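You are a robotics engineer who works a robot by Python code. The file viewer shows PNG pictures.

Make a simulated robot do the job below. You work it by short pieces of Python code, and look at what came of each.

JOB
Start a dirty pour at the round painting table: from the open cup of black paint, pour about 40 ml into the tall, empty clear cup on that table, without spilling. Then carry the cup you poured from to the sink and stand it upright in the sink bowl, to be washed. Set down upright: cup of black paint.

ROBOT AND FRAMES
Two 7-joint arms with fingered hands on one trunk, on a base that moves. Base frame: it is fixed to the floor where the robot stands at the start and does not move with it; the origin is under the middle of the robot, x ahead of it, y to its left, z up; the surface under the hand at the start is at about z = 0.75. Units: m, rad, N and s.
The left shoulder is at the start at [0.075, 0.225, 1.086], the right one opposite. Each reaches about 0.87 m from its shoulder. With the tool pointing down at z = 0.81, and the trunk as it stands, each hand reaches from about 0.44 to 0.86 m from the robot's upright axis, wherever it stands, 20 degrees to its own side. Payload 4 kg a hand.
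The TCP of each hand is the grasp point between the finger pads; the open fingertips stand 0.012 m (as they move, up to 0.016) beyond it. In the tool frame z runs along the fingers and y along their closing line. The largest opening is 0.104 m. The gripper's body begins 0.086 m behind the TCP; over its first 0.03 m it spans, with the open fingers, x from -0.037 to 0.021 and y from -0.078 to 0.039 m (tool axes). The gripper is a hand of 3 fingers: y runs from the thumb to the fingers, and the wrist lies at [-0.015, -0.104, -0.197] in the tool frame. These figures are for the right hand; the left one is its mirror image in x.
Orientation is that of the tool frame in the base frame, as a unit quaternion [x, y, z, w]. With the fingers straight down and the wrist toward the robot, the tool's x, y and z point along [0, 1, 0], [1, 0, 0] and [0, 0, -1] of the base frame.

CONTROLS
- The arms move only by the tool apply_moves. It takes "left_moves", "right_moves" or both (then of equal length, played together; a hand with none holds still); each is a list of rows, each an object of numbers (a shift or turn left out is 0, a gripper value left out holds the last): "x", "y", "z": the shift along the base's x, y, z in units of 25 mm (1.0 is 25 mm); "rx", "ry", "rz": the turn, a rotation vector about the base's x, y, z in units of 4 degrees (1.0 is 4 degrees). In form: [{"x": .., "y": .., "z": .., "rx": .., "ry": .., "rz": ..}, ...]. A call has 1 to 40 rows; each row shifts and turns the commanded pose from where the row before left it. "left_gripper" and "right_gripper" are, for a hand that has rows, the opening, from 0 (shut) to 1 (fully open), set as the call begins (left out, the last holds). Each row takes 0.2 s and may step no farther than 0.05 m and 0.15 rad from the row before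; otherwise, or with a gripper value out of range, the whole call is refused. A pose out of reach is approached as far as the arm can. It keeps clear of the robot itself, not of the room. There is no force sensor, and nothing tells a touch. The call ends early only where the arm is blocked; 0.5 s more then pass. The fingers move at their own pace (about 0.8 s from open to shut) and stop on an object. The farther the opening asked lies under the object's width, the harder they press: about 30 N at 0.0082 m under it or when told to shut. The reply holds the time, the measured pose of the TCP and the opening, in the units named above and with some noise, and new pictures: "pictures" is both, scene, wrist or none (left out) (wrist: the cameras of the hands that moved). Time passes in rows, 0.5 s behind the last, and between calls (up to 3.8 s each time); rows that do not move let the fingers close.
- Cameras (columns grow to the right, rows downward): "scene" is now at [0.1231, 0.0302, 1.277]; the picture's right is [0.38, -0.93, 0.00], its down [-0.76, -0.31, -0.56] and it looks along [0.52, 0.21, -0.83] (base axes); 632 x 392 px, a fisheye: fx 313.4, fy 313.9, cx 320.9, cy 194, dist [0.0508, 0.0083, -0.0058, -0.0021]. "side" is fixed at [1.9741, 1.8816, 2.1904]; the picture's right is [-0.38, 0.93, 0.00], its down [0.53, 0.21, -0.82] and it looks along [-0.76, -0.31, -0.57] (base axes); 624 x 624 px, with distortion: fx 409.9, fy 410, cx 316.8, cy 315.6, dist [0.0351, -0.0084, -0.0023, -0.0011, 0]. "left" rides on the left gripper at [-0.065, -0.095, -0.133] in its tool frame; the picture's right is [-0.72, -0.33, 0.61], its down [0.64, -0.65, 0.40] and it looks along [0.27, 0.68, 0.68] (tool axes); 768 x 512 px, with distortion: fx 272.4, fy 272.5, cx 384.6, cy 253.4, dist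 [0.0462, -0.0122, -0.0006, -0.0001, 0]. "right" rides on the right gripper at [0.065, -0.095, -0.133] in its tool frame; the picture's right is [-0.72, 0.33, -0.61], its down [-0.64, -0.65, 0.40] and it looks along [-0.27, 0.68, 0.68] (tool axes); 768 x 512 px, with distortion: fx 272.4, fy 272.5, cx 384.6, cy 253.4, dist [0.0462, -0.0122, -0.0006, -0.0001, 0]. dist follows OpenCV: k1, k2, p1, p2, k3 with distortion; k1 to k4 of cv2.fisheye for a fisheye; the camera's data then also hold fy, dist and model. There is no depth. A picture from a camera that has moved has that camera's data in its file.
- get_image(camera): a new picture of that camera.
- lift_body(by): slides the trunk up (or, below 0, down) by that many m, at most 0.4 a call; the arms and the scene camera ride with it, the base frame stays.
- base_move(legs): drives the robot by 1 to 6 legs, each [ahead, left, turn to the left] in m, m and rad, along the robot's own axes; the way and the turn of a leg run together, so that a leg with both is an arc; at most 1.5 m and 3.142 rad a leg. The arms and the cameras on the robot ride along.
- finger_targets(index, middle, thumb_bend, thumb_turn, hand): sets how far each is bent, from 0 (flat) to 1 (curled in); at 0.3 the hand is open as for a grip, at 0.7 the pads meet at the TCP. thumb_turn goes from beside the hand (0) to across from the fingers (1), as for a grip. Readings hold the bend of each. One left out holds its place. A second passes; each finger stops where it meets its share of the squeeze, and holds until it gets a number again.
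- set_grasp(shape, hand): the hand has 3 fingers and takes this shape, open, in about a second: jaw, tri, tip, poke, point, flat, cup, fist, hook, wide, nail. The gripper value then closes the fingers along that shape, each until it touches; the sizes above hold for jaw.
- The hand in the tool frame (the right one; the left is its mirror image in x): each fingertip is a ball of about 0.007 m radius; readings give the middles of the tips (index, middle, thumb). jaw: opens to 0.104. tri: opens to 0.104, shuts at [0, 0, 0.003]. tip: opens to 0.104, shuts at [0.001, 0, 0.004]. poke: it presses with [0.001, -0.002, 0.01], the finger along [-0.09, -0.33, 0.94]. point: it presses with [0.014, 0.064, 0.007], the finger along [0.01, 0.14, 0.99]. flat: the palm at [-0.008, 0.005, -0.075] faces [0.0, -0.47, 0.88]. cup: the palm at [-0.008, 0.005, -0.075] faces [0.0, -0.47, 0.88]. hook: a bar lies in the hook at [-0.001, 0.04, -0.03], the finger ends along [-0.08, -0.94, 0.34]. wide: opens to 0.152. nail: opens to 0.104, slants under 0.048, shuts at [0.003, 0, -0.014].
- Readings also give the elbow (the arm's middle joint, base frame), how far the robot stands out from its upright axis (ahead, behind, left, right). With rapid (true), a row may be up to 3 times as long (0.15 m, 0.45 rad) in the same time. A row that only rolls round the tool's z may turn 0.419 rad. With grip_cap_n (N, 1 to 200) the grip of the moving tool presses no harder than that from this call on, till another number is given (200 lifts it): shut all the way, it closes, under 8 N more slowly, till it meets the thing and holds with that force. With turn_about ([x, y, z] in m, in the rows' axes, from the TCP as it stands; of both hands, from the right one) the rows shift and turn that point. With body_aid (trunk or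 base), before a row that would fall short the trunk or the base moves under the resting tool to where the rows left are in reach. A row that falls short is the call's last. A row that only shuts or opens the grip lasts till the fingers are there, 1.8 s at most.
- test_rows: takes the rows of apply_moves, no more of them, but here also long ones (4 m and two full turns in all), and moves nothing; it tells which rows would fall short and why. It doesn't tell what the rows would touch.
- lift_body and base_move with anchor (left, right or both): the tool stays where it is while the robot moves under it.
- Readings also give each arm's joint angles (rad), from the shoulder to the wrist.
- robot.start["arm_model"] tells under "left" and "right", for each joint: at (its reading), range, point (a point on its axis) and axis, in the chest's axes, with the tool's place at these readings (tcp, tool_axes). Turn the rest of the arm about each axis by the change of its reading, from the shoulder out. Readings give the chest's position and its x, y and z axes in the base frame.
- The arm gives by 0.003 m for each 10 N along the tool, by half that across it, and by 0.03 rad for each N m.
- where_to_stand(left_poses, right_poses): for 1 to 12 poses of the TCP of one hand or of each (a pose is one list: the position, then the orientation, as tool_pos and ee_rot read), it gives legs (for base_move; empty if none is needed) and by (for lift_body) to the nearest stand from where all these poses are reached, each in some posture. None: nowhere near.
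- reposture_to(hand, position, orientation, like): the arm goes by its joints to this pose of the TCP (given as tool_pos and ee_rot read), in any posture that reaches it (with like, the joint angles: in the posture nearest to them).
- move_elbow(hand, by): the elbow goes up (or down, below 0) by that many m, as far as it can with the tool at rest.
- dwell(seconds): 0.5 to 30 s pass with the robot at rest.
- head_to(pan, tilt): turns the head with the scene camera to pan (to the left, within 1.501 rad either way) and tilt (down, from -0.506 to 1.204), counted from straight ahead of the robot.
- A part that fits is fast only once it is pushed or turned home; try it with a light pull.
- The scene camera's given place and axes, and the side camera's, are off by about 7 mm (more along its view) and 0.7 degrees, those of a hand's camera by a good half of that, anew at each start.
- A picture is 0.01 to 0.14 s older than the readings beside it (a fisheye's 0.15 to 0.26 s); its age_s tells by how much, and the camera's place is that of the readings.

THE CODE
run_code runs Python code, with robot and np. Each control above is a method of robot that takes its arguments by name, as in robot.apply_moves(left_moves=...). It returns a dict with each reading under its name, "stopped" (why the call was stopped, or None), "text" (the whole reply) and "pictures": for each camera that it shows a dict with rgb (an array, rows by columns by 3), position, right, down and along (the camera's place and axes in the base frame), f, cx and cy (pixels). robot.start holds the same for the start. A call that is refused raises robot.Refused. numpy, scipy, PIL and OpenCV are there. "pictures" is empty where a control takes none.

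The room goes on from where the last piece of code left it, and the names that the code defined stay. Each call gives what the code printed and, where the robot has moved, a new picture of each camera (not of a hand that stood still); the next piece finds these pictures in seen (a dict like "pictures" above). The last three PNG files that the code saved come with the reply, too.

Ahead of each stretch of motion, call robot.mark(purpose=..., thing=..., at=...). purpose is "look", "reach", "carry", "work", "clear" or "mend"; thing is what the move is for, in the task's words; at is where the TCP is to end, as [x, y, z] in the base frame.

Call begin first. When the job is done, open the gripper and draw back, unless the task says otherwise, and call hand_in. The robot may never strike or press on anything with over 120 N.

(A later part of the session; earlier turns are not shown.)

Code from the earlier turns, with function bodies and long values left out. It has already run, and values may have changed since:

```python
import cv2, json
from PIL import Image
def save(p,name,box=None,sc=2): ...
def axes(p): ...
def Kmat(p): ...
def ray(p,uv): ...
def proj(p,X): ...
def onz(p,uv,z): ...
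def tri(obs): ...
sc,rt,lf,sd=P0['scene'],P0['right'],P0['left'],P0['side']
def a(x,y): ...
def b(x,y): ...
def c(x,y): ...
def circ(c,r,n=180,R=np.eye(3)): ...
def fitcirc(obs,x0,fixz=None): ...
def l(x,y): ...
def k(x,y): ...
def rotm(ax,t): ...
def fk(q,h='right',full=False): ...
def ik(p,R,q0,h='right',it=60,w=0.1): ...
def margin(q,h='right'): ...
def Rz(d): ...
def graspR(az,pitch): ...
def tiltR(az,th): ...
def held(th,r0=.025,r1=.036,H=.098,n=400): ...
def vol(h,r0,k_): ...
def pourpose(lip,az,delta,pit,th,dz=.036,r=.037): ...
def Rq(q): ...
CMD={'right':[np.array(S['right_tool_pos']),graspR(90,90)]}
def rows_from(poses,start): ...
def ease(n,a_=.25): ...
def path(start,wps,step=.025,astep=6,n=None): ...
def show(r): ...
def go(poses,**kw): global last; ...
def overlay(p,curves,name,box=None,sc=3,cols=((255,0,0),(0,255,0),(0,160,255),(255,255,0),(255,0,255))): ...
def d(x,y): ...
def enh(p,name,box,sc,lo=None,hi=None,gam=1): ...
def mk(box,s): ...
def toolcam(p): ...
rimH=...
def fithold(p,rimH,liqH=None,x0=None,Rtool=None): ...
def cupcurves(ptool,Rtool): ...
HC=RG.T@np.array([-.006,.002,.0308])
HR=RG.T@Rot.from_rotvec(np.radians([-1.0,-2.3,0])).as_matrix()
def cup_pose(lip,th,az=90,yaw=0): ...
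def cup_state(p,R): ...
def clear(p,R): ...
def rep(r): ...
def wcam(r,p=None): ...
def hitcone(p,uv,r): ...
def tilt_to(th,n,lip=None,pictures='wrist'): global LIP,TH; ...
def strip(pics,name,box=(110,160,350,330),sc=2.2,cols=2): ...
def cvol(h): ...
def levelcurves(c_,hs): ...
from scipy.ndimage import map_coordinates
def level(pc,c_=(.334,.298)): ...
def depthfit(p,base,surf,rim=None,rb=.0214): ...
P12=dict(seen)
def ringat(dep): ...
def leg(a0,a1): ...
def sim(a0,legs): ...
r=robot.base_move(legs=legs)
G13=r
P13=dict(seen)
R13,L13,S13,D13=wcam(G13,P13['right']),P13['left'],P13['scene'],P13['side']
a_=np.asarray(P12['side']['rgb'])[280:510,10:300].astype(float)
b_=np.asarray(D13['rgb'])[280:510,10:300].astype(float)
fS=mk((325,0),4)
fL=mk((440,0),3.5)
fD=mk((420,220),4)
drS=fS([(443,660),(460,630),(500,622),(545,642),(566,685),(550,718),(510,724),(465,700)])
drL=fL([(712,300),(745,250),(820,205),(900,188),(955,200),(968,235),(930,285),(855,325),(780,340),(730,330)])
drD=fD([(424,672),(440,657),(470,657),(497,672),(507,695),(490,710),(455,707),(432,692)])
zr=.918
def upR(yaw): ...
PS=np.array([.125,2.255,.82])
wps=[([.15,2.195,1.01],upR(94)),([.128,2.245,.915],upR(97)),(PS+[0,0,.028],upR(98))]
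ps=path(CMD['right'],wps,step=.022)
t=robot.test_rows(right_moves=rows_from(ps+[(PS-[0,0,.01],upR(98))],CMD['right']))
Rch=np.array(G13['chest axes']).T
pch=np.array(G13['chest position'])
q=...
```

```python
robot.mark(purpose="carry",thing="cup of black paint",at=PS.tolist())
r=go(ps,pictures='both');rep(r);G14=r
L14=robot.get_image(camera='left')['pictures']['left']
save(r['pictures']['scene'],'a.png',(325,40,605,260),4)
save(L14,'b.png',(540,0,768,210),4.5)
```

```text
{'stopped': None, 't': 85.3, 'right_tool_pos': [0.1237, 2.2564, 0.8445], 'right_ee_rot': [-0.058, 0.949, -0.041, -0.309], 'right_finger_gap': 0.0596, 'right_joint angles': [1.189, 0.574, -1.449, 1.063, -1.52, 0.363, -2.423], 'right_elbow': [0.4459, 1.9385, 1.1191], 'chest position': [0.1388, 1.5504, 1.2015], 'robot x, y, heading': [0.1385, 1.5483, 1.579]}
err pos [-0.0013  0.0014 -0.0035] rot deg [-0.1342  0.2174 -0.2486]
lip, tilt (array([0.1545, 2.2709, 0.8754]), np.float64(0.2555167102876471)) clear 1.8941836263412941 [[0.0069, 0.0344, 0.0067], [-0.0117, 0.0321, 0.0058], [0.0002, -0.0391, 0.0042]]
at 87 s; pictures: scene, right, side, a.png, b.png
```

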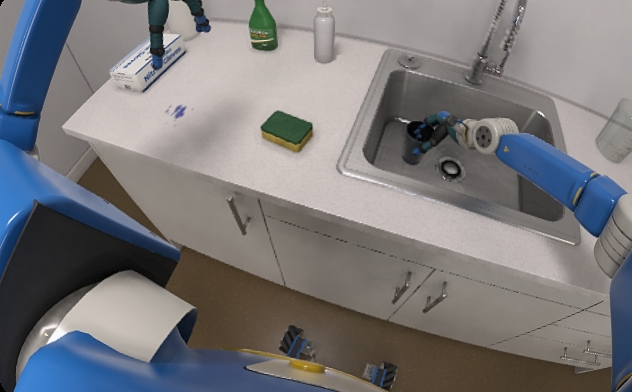

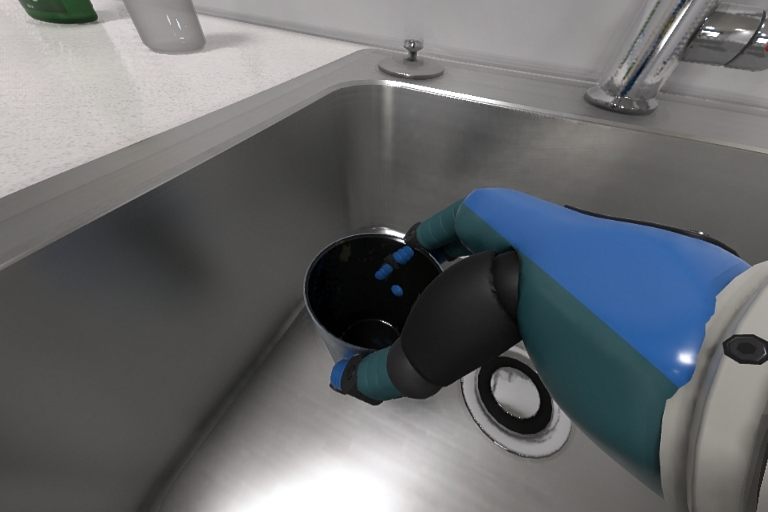

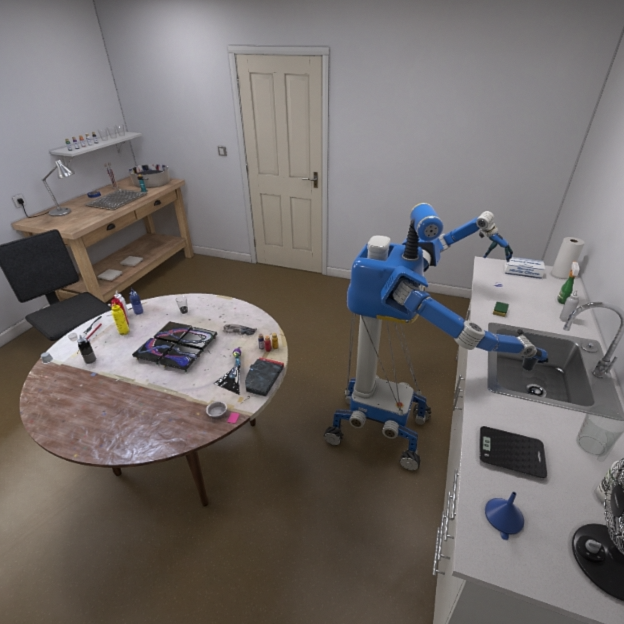

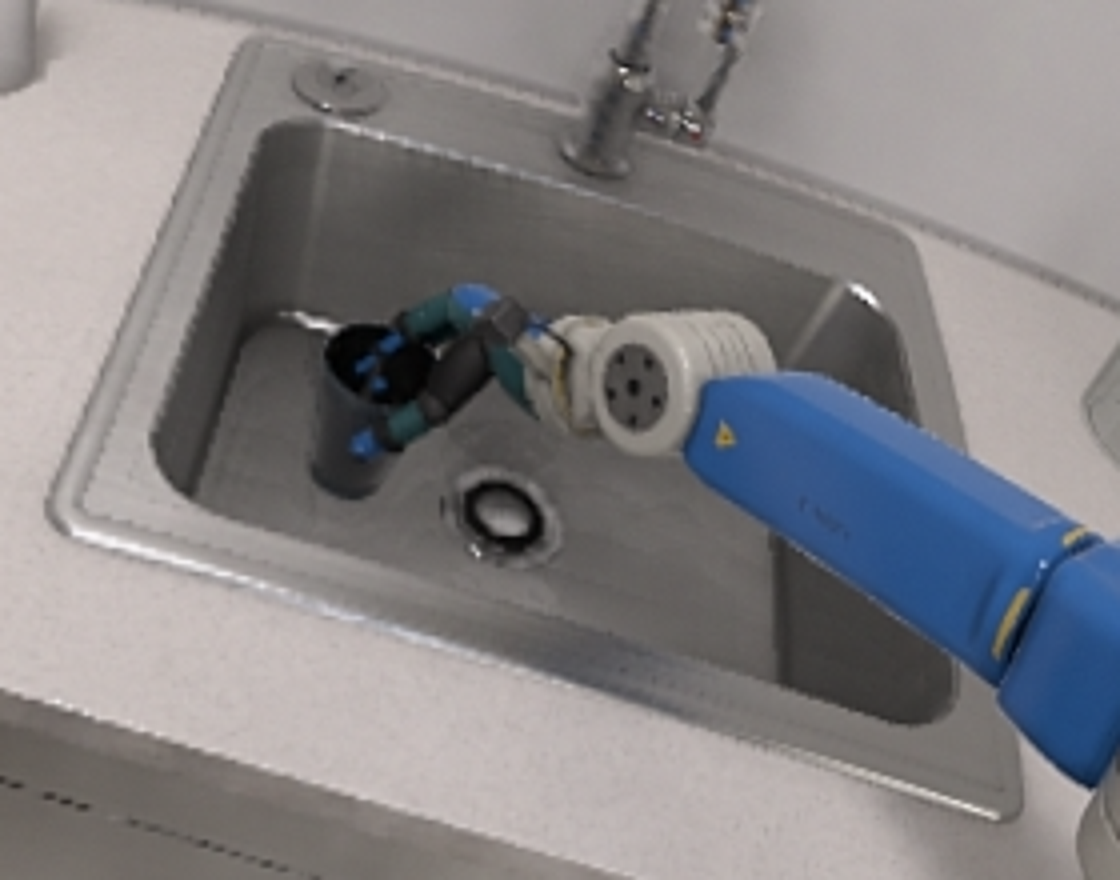

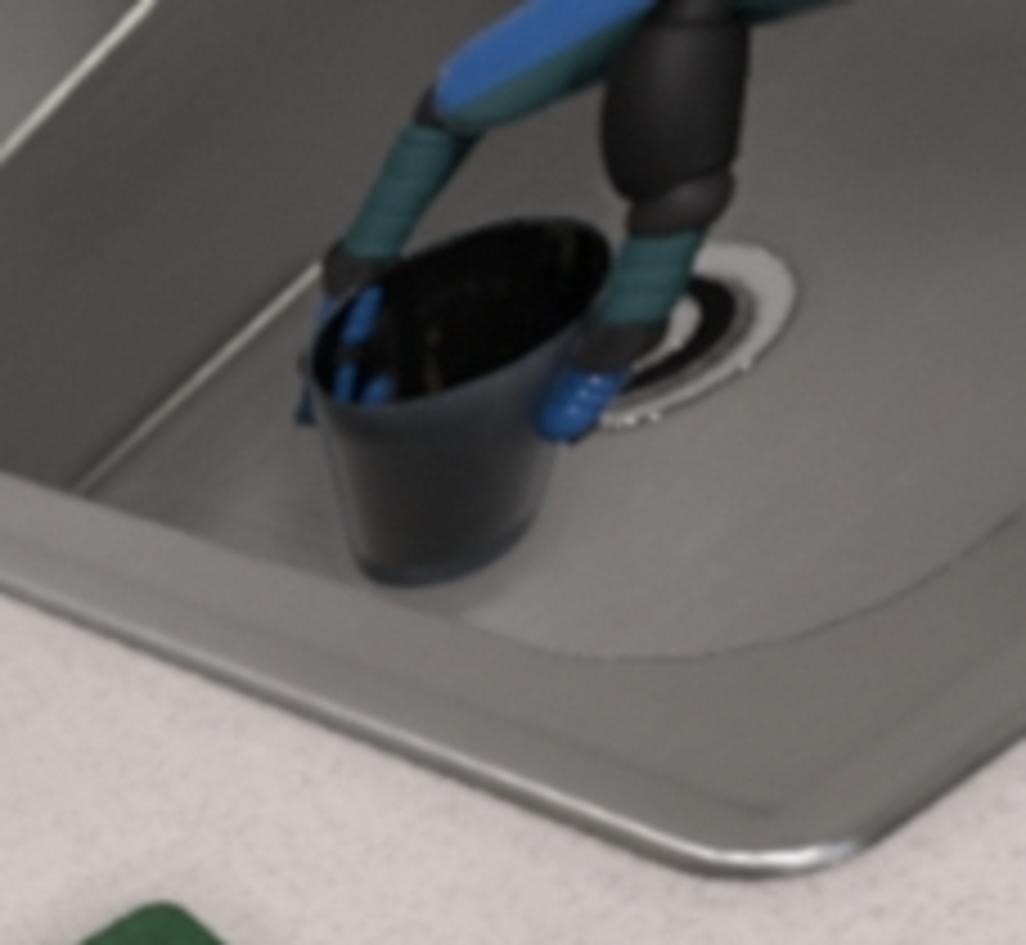

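```python
R14=wcam(G14)
enh(R14,'a.png',(450,330,590,470),7)
drR=[(461,385),(466,408),(482,431),(508,451),(535,458),(560,450),(572,430),(505,347),(478,358)][:7]
print('R+L',fitcirc([(R14,drR),(L13,drL)],[.22,2.33,.74,.045]))
print('R+S',fitcirc([(R14,drR),(S13,drS)],[.22,2.33,.74,.045]))
f_=mk((540,0),4.5)
rimLL=f_([(312,362),(335,305),(400,262),(480,228),(550,217),(605,240),(595,300),(530,355),(450,393),(380,407),(330,398)])
pc=np.array(G14['right_tool_pos'])+Rq(G14['right_ee_rot'])@HC
xl=fitcirc([(L14,rimLL)],[.12,2.25,.87,.037],pc[2]);print(xl,pc)
off=pc-xl[0][:3]
Lc=dict(L13);Lc['position']=np.array(L14['position'])+off*1.1;Lc['right'],Lc['down'],Lc['along']=axes(L14)
print(np.array(L14['position'])-L13['position'])
print('R+Lc',fitcirc([(R14,drR),(Lc,drL)],[.22,2.33,.74,.045]))
print('plug R13,R14',tri([(R13,(373,176)),(R14,(413,57))]))
for z in (.735,.745,.755): print(z,fitcirc([(R14,drR)],[.22,2.33,.74,.045],z)[0],fitcirc([(Lc,drL)],[.22,2.33,.74,.045],z)[0])
```

```text
R+L (array([0.2357, 2.2949, 0.7519, 0.0456]), np.float64(0.0013580873674089906))
R+S (array([0.2355, 2.2929, 0.7529, 0.0455]), np.float64(0.0009628095463054846))
(array([0.13  , 2.259 , 0.8756, 0.0363]), np.float64(0.0007136774472768686)) [0.123  2.2516 0.8756]
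[-0.0003  0.0002 -0.0002]
R+Lc (array([0.2423, 2.3005, 0.7337, 0.0469]), np.float64(0.0008054460958496674))
plug R13,R14 (array([0.04  , 2.4784, 0.9252]), [0.001, 0.001])
0.735 [0.2423 2.3003 0.735  0.0475] [0.2408 2.3    0.735  0.0463]
0.745 [0.2392 2.2953 0.745  0.0457] [0.2326 2.2928 0.745  0.0455]
0.755 [0.2361 2.2904 0.755  0.0439] [0.2244 2.2856 0.755  0.0447]
at 87 s; pictures: a.png
```

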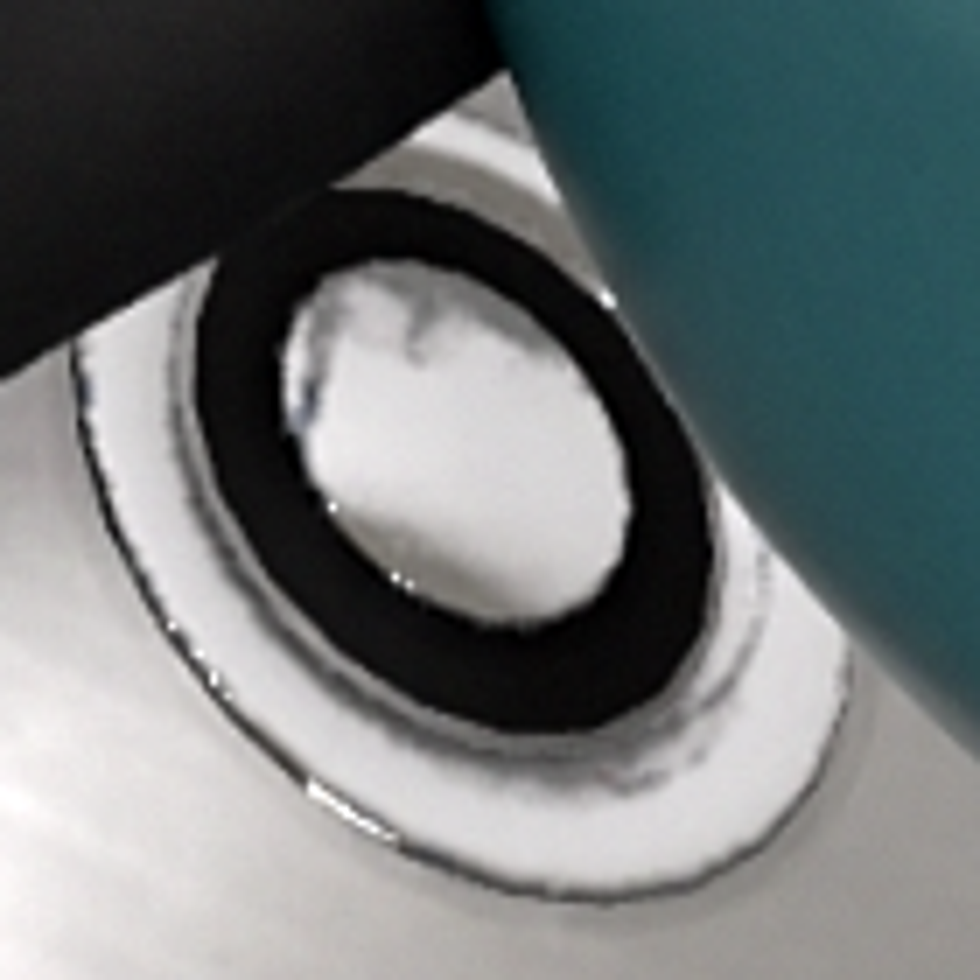

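```python
S14=robot.get_image(camera='scene')['pictures']['scene']
f7=mk((450,330),7)
drR=f7([(72,345),(85,440),(130,560),(200,670),(300,780),(400,845),(520,895),(620,902),(720,880),(800,810),(845,720),(850,650)])
print('R+L',fitcirc([(R14,drR),(L13,drL)],[.22,2.33,.74,.045]))
print('R+Lc',fitcirc([(R14,drR),(Lc,drL)],[.22,2.33,.74,.045]))
print('cup rim R+L',fitcirc([(R14,rimH),(L14,rimLL)],[.12,2.25,.87,.037]),pc)
overlay(S14,cupcurves(G14['right_tool_pos'],Rq(G14['right_ee_rot']))+[circ([.2393,2.2955,.745],.046,36)],'a.png',(390,105,480,195),11)
overlay(L14,cupcurves(G14['right_tool_pos'],Rq(G14['right_ee_rot']))+[circ([.2393,2.2955,.745],.046,36)],'b.png',(590,30,730,150),8)
```

```text
R+L (array([0.236 , 2.2947, 0.7517, 0.0456]), np.float64(0.0013337981157533095))
R+Lc (array([0.2424, 2.3005, 0.7336, 0.0469]), np.float64(0.0006685484495604973))
cup rim R+L (array([0.1248, 2.2493, 0.8827, 0.0354]), np.float64(0.0023515696267677076)) [0.123  2.2516 0.8756]
at 91 s; pictures: a.png, b.png
```

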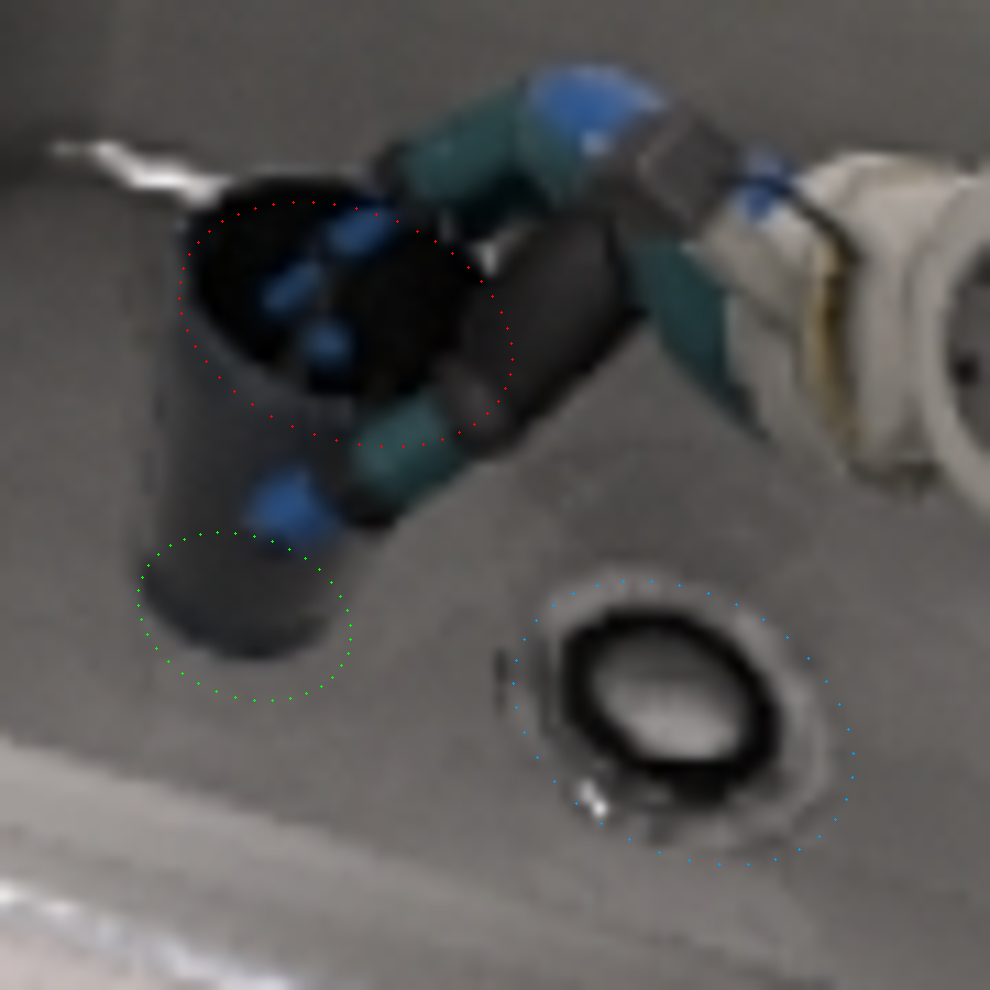

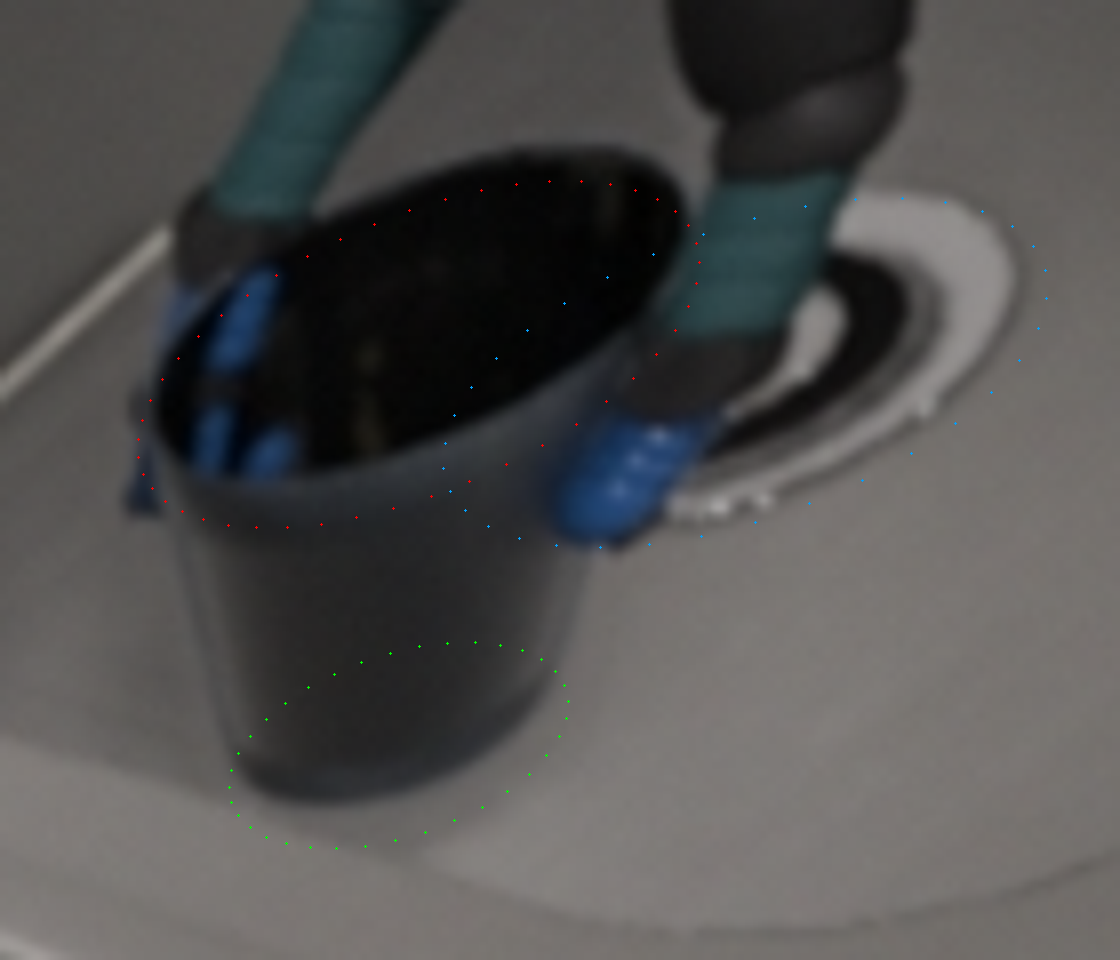

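```python
def rimedge(p):
    G=np.asarray(p['rgb']).astype(float).mean(2);tc=toolcam(p);out=[]
    c0=proj(tc,HC)
    U=proj(tc,circ(HC,.0372,72,HR))
    for u in U:
        if u[0]<400 and u[1]<325 and u[0]>300:
            dv=(u-c0)/np.linalg.norm(u-c0);s_=np.linspace(-6,8,57);g_=map_coordinates(G,[u[1]+s_*dv[1],u[0]+s_*dv[0]],order=1)
            thr=(g_[:6].mean()+g_[-6:].mean())/2;out.append(s_[np.argmax(np.cumsum(np.where(g_<thr,1,-1)))])
    return np.array(out)
def cupL(p):
    G=np.asarray(p['rgb']).astype(np.float32).mean(2);return G
e0=rimedge(G14['pictures']['right']);print(e0)
Rd=CMD['right'][1];hist=[]
for z,n in ((.820,7),(.812,2),(.807,2),(.803,2),(.799,2)):
    p0=CMD['right'][0].copy();p1=np.array([.125,2.255,z])
    r=go([(p0+(p1-p0)*s,Rd) for s in ease(n)],pictures='wrist')
    e=rimedge(r['pictures']['right'])-e0;hist.append(r)
    print(z,'rim shift',np.median(e),np.median(np.abs(e)),r['right_fingertips'],r['right_finger_gap'])
    if np.median(np.abs(e))>=.5 or r['stopped'] or r['right_tool_pos'][2]-z>.001: break
G15=r
L15=robot.get_image(camera='left')['pictures']['left']
save(L15,'a.png',(590,30,730,180),7)
save(r['pictures']['right'],'b.png',(260,200,600,490),3)
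```

```text
[-3.5  -2.25  0.25  0.5   0.25  0.25  0.25  0.25  0.75  0.25  0.75  0.75  0.    0.75  1.    1.    0.75  1.    0.75  0.5   0.25  0.   -0.5  -0.5  -0.75 -1.5
 -3.   -1.5  -2.75 -2.5  -2.5 ]
{'stopped': None, 't': 97.3, 'right_tool_pos': [0.1225, 2.2559, 0.8182], 'right_ee_rot': [-0.058, 0.949, -0.041, -0.309], 'right_finger_gap': 0.0596, 'right_joint angles': [1.138, 0.524, -1.421, 0.988, -1.484, 0.349, -2.52], 'right_elbow': [0.4335, 1.9331, 1.1026], 'chest position': [0.1388, 1.5504, 1.2015], 'robot x, y, heading': [0.1385, 1.5483, 1.579]}
err pos [-0.0025  0.0009 -0.0018] rot deg [-0.1342  0.2174 -0.2486]
0.82 rim shift -0.25 0.25 [[0.0069, 0.0344, 0.0067], [-0.0117, 0.0321, 0.0058], [0.0002, -0.0391, 0.0042]] 0.0596
{'stopped': None, 't': 98.9, 'right_tool_pos': [0.1237, 2.2555, 0.8099], 'right_ee_rot': [-0.058, 0.949, -0.041, -0.309], 'right_finger_gap': 0.0596, 'right_joint angles': [1.122, 0.508, -1.407, 0.96, -1.466, 0.349, -2.56], 'right_elbow': [0.4314, 1.9325, 1.0946], 'chest position': [0.1388, 1.5504, 1.2016], 'robot x, y, heading': [0.1385, 1.5483, 1.579]}
err pos [-0.0013  0.0005 -0.0021] rot deg [-0.1342  0.2174 -0.2486]
0.812 rim shift -0.25 0.25 [[0.0069, 0.0344, 0.0067], [-0.0117, 0.0321, 0.0058], [0.0002, -0.0391, 0.0042]] 0.0596
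{'stopped': None, 't': 100.1, 'right_tool_pos': [0.1238, 2.2569, 0.8074], 'right_ee_rot': [-0.058, 0.949, -0.041, -0.309], 'right_finger_gap': 0.0596, 'right_joint angles': [1.117, 0.503, -1.403, 0.953, -1.464, 0.347, -2.569], 'right_elbow': [0.4309, 1.9306, 1.0918], 'chest position': [0.1388, 1.5504, 1.2015], 'robot x, y, heading': [0.1385, 1.5483, 1.579]}
err pos [-0.0012  0.0019  0.0004] rot deg [-0.1342  0.2174 -0.2486]
0.807 rim shift -0.25 0.5 [[0.0069, 0.0344, 0.0067], [-0.0117, 0.0321, 0.0058], [0.0002, -0.0391, 0.0042]] 0.0596
at 101 s; pictures: scene, right, side, a.png, b.png
```

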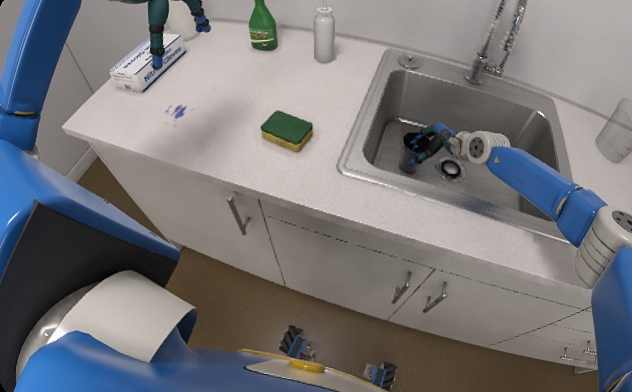

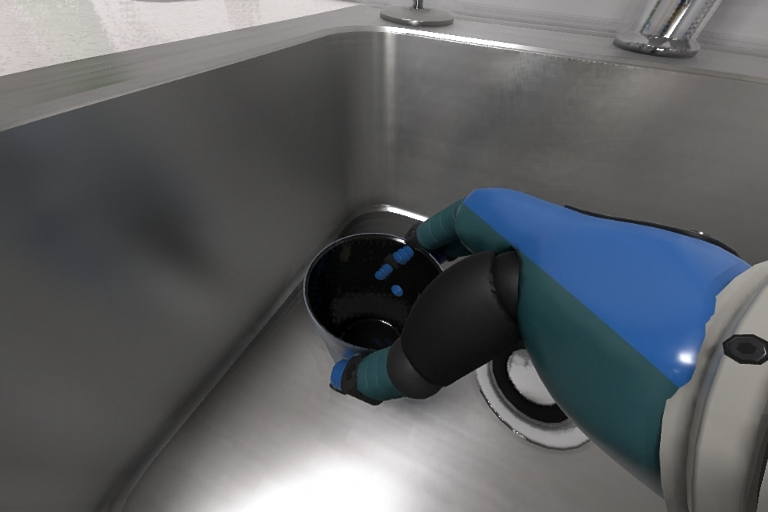

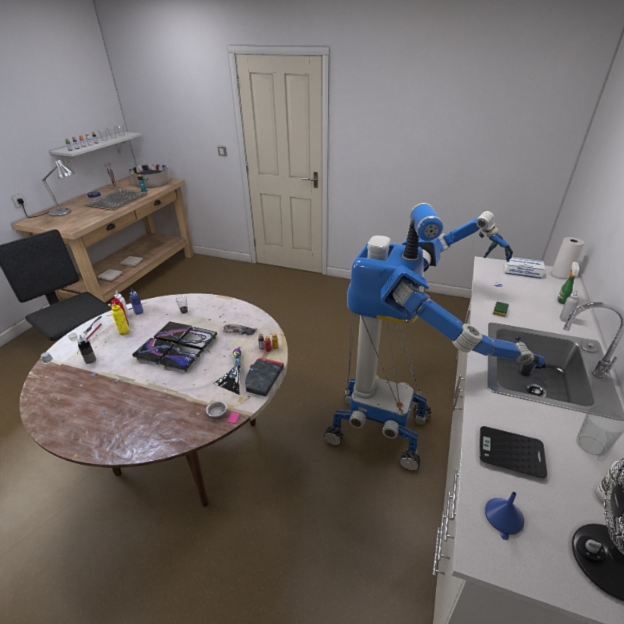

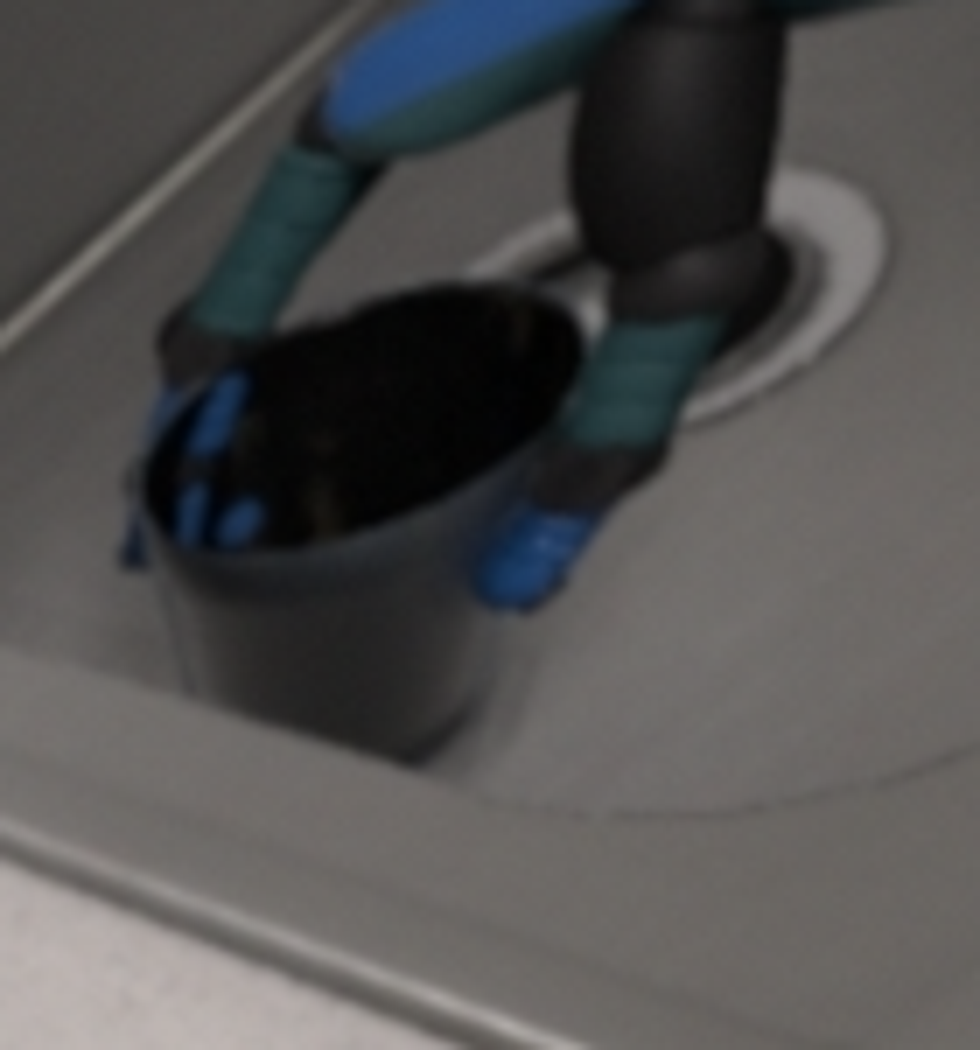

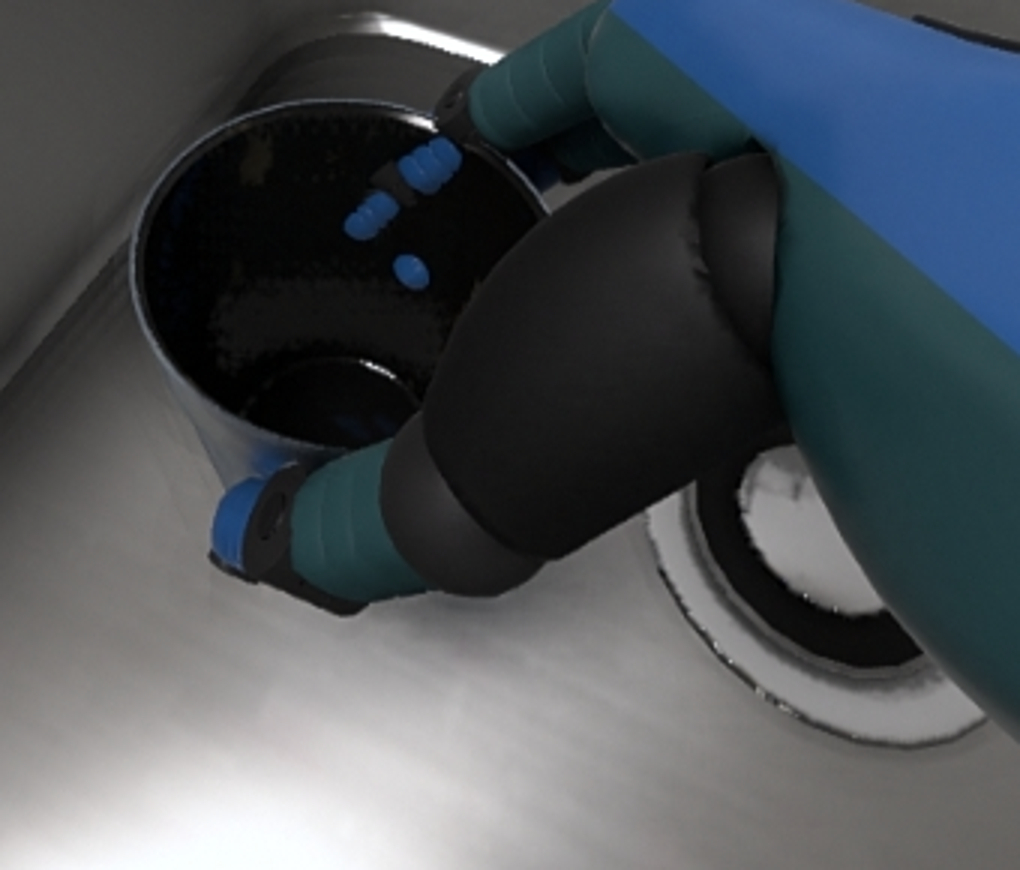

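```python
def shift(p,q,box):
    a_=np.asarray(p['rgb']).astype(np.float32).mean(2)[box[1]:box[3],box[0]:box[2]];b_=np.asarray(q['rgb']).astype(np.float32).mean(2)[box[1]:box[3],box[0]:box[2]]
    M=np.eye(2,3,dtype=np.float32)
    try: _,M=cv2.findTransformECC(a_,b_,M,cv2.MOTION_TRANSLATION,(3,100,1e-6),None,3)
    except Exception as ex: return None
    return M[:,2]
Wn=robot.get_image(camera='right')['pictures']['right']
seq=[h_['pictures']['right'] for h_ in hist]+[Wn]
for i in range(len(seq)-1):
    print(i,'drain',shift(seq[i],seq[i+1],(465,385,540,455)),'tap',shift(seq[i],seq[i+1],(600,20,720,80)),'rimL',shift(seq[i],seq[i+1],(297,262,325,325)),'mark',shift(seq[i],seq[i+1],(335,240,357,266)),'thumb',shift(seq[i],seq[i+1],(325,355,400,410)))
strip([G14['pictures']['right']]+seq[:3],'a.png',(295,225,425,365),4)
for h_ in [G14]+hist: print(fk(np.array(h_['right_joint angles']))[0]@Rch.T+h_['chest position'])
```

```text
0 drain [ 2.7096 -2.9468] tap [  6.8541 -12.6837] rimL [-0.0524 -0.1184] mark [-0.0017  0.0321] thumb [ 0.0119 -0.002 ]
1 drain [ 1.5346 -1.711 ] tap [ 3.1914 -5.4367] rimL [-0.0634 -0.2251] mark [0.0625 0.0766] thumb [0.0009 0.001 ]
2 drain [0.3802 0.3239] tap [0.4402 0.4097] rimL [0.0129 0.0575] mark [-0.0378 -0.02  ] thumb [-0.0111 -0.0102]
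[0.1244 2.2546 0.8496]
[0.1236 2.2538 0.8226]
[0.1243 2.2544 0.8152]
[0.124  2.2544 0.8129]
at 106 s; pictures: a.png
```

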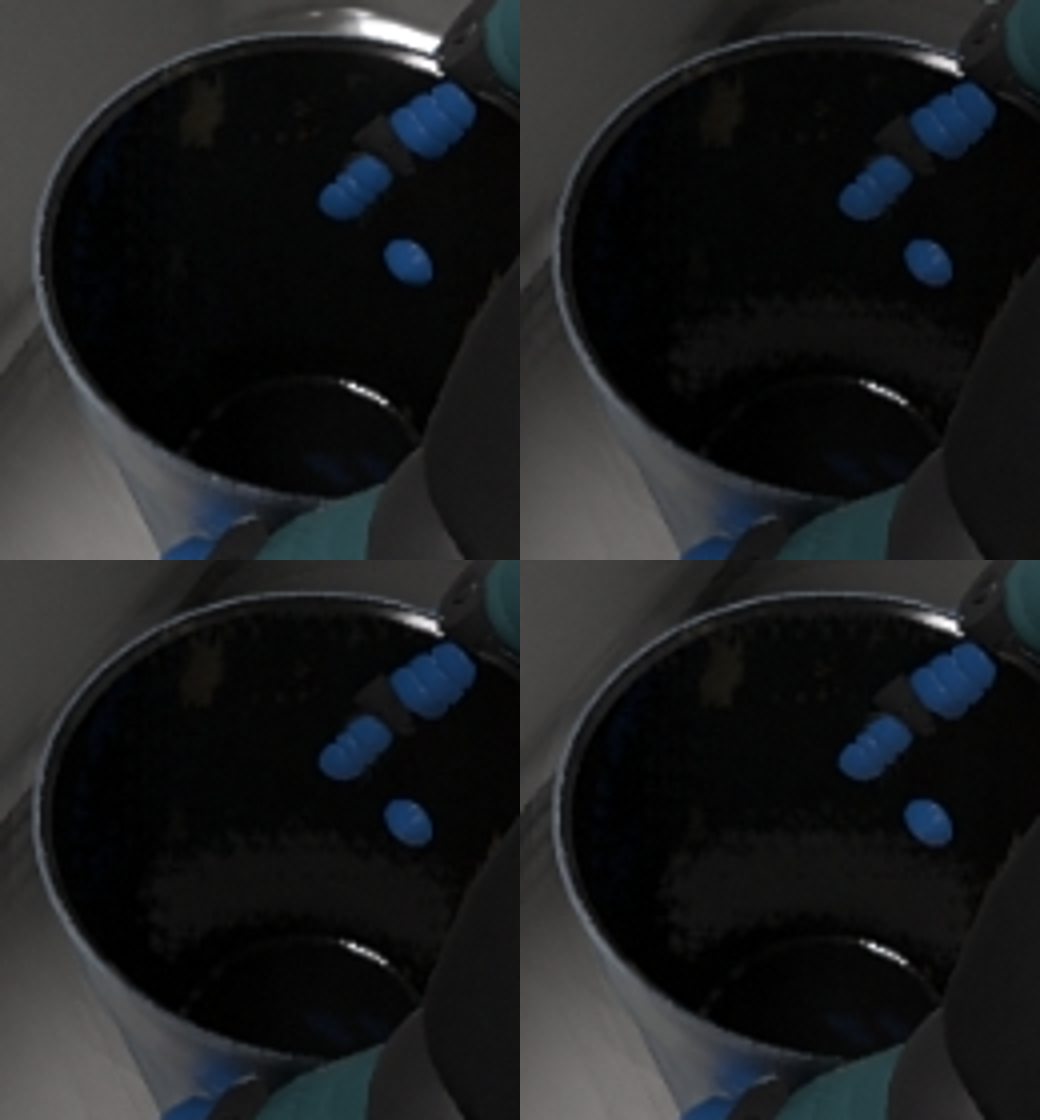

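```python
p0=CMD['right'][0].copy();p1=np.array([.125,2.255,.803])
r=go([(p0+(p1-p0)*s,Rd) for s in ease(2)],pictures='wrist');G16=r
W16=r['pictures']['right']
for n,bx in dict(drain=(465,385,540,455),tap=(600,15,720,70),rimL=(297,262,325,325),mark=(335,240,357,266),thumb=(325,355,400,410)).items(): print(n,shift(seq[2],W16,bx))
print(fk(np.array(r['right_joint angles']))[0]@Rch.T+r['chest position'],r['right_fingertips'])
save(robot.get_image(camera='scene')['pictures']['scene'],'a.png',(380,110,480,195),10)
```

```text
{'stopped': None, 't': 110.8, 'right_tool_pos': [0.1232, 2.2564, 0.8069], 'right_ee_rot': [-0.059, 0.948, -0.039, -0.31], 'right_finger_gap': 0.0596, 'right_joint angles': [1.108, 0.494, -1.391, 0.937, -1.454, 0.347, -2.597], 'right_elbow': [0.4285, 1.9311, 1.0886], 'chest position': [0.1383, 1.5497, 1.2014], 'robot x, y, heading': [0.1385, 1.5483, 1.579]}
err pos [-0.0018  0.0014  0.0039] rot deg [ 0.1068  0.38   -0.2081]
drain [1.8139 0.9256]
tap [ 1.6249 -0.45  ]
rimL [-1.6208 -0.3943]
mark [-0.8891 -0.8715]
thumb [-1.0981 -0.4816]
[0.1237 2.2548 0.8098] [[0.0069, 0.0344, 0.0067], [-0.0117, 0.0321, 0.0058], [0.0013, -0.0405, 0.0036]]
at 112 s; pictures: scene, side, a.png
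```

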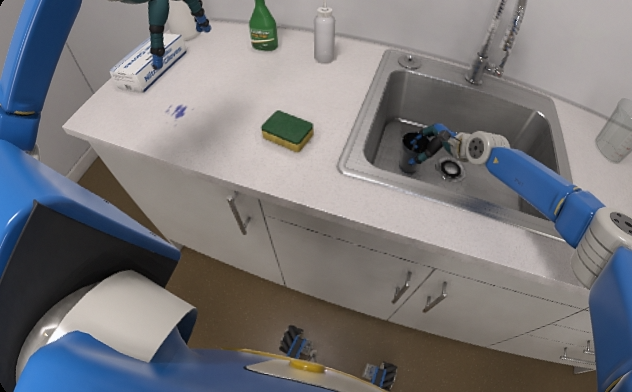

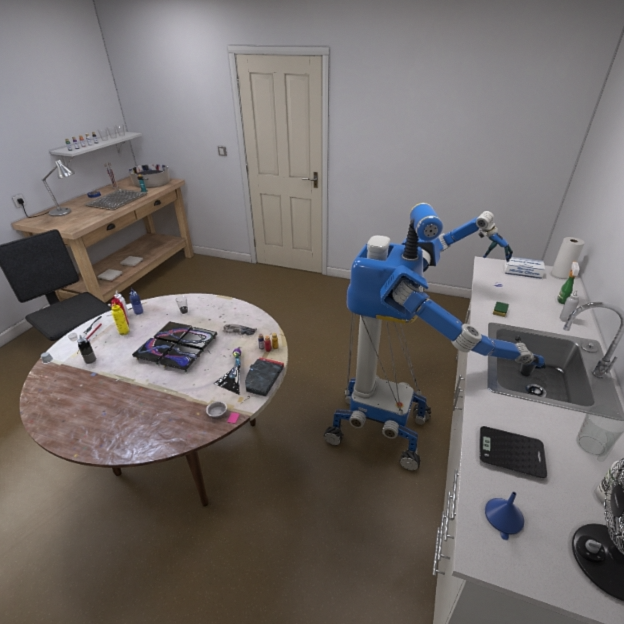

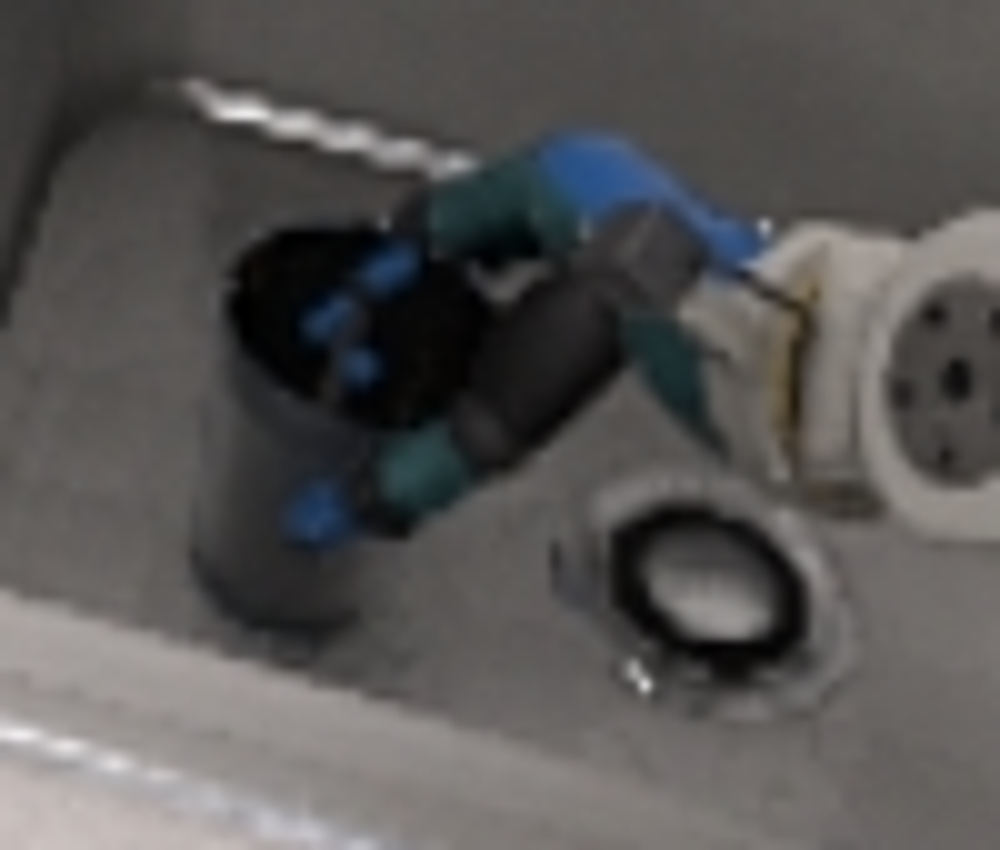

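```python
p0=CMD['right'][0]+[0,0,.004]
END=np.array([.20,2.12,1.06])
robot.mark(purpose="clear",thing="cup of black paint",at=END.tolist())
r=go([(p0,Rd)]*4,right_gripper=1.0,pictures='wrist');print(r['right_fingertips'],r['right_bend'],r['right_shape'])
save(r['pictures']['right'],'a.png',(260,180,600,490),3)
if r['right_finger_gap']>.098:
    zt=Rd[:,2]
    r=go(path(CMD['right'],[(p0-.045*zt,Rd),(p0-.10*zt,Rd),([.195,2.20,.975],Rd),(END,Rd)],step=.024),pictures='both');G17=r
    save(r['pictures']['scene'],'b.png',(325,40,605,260),4)
```

```text
{'stopped': None, 't': 114.3, 'right_tool_pos': [0.1244, 2.2556, 0.8048], 'right_ee_rot': [-0.058, 0.949, -0.041, -0.309], 'right_finger_gap': 0.1007, 'right_joint angles': [1.11, 0.499, -1.398, 0.946, -1.459, 0.349, -2.583], 'right_elbow': [0.4304, 1.9286, 1.0886], 'chest position': [0.1382, 1.5508, 1.2007], 'robot x, y, heading': [0.1385, 1.5483, 1.579]}
err pos [-0.0006  0.0006 -0.0022] rot deg [-0.1342  0.2174 -0.2486]
[[0.0063, 0.0562, 0.0039], [-0.012, 0.0598, 0.0052], [-0.0004, -0.062, 0.0002]] [0.31, 0.3, 0.17, 0.98] jaw
{'stopped': None, 't': 119.0, 'right_tool_pos': [0.1998, 2.1207, 1.0606], 'right_ee_rot': [-0.06, 0.949, -0.041, -0.307], 'right_finger_gap': 0.0971, 'right_joint angles': [1.445, 1.264, -1.4, 1.995, -1.728, 0.593, -1.862], 'right_elbow': [0.5962, 1.8507, 1.2673], 'chest position': [0.1391, 1.5499, 1.1956], 'robot x, y, heading': [0.1385, 1.5483, 1.579]}
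err pos [-0.0002  0.0007  0.0006] rot deg [-0.0501  0.0094 -0.0219]
at 120 s; pictures: scene, right, side, a.png, b.png
```

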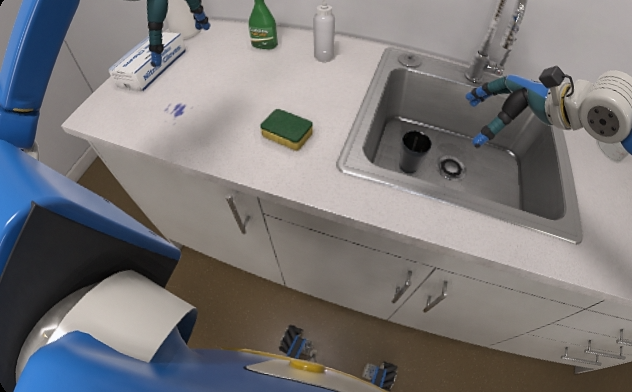

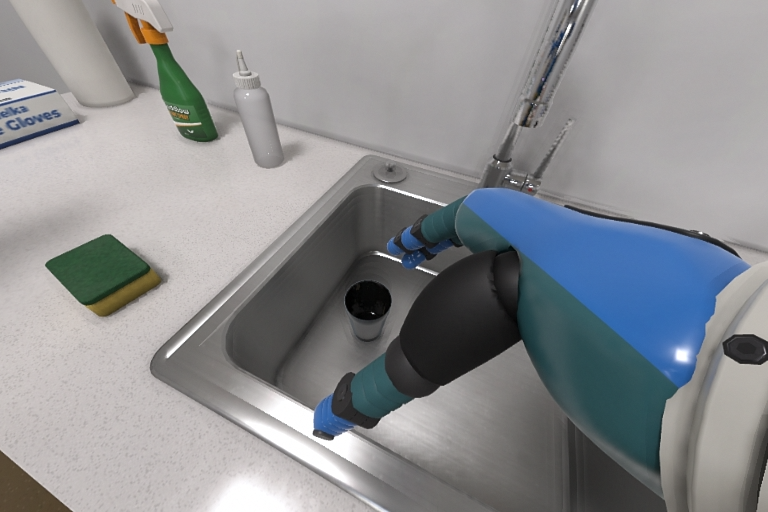

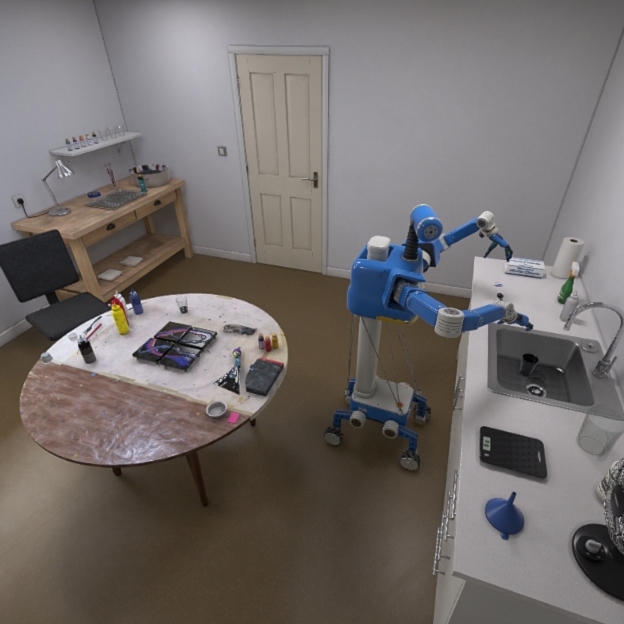

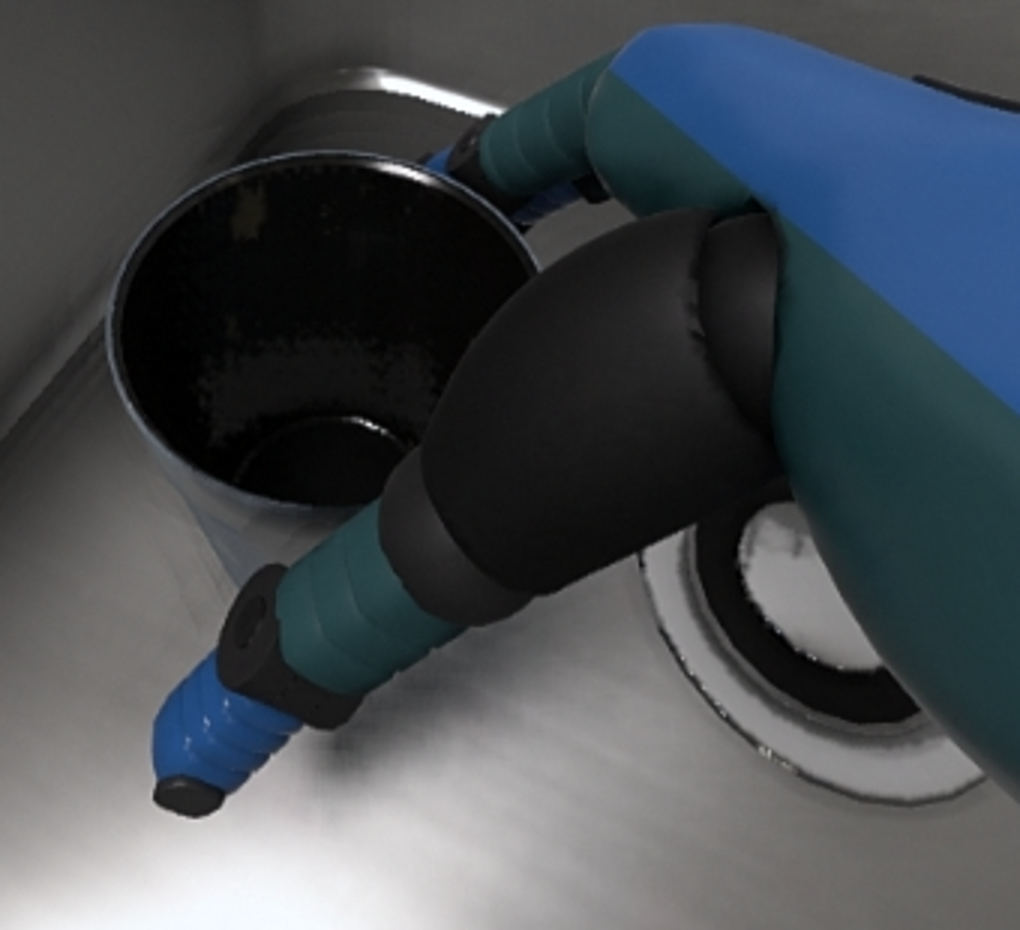

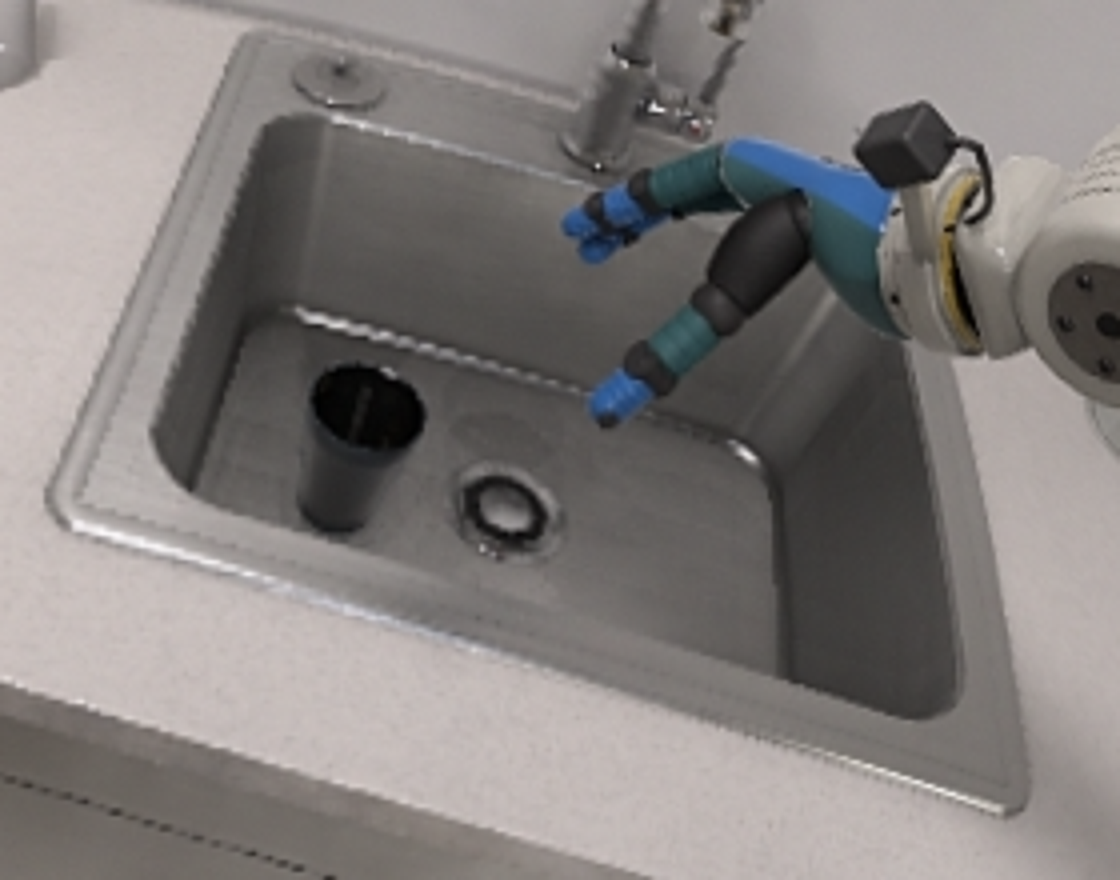

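```python
D=robot.get_image(camera='side')['pictures']['side']
strip([sd,D],'a.png',(10,270,330,520),2.6,1)
strip([sd,D],'b.png',(440,230,624,470),3,2)
```

```text
at 124 s; pictures: a.png, b.png
```

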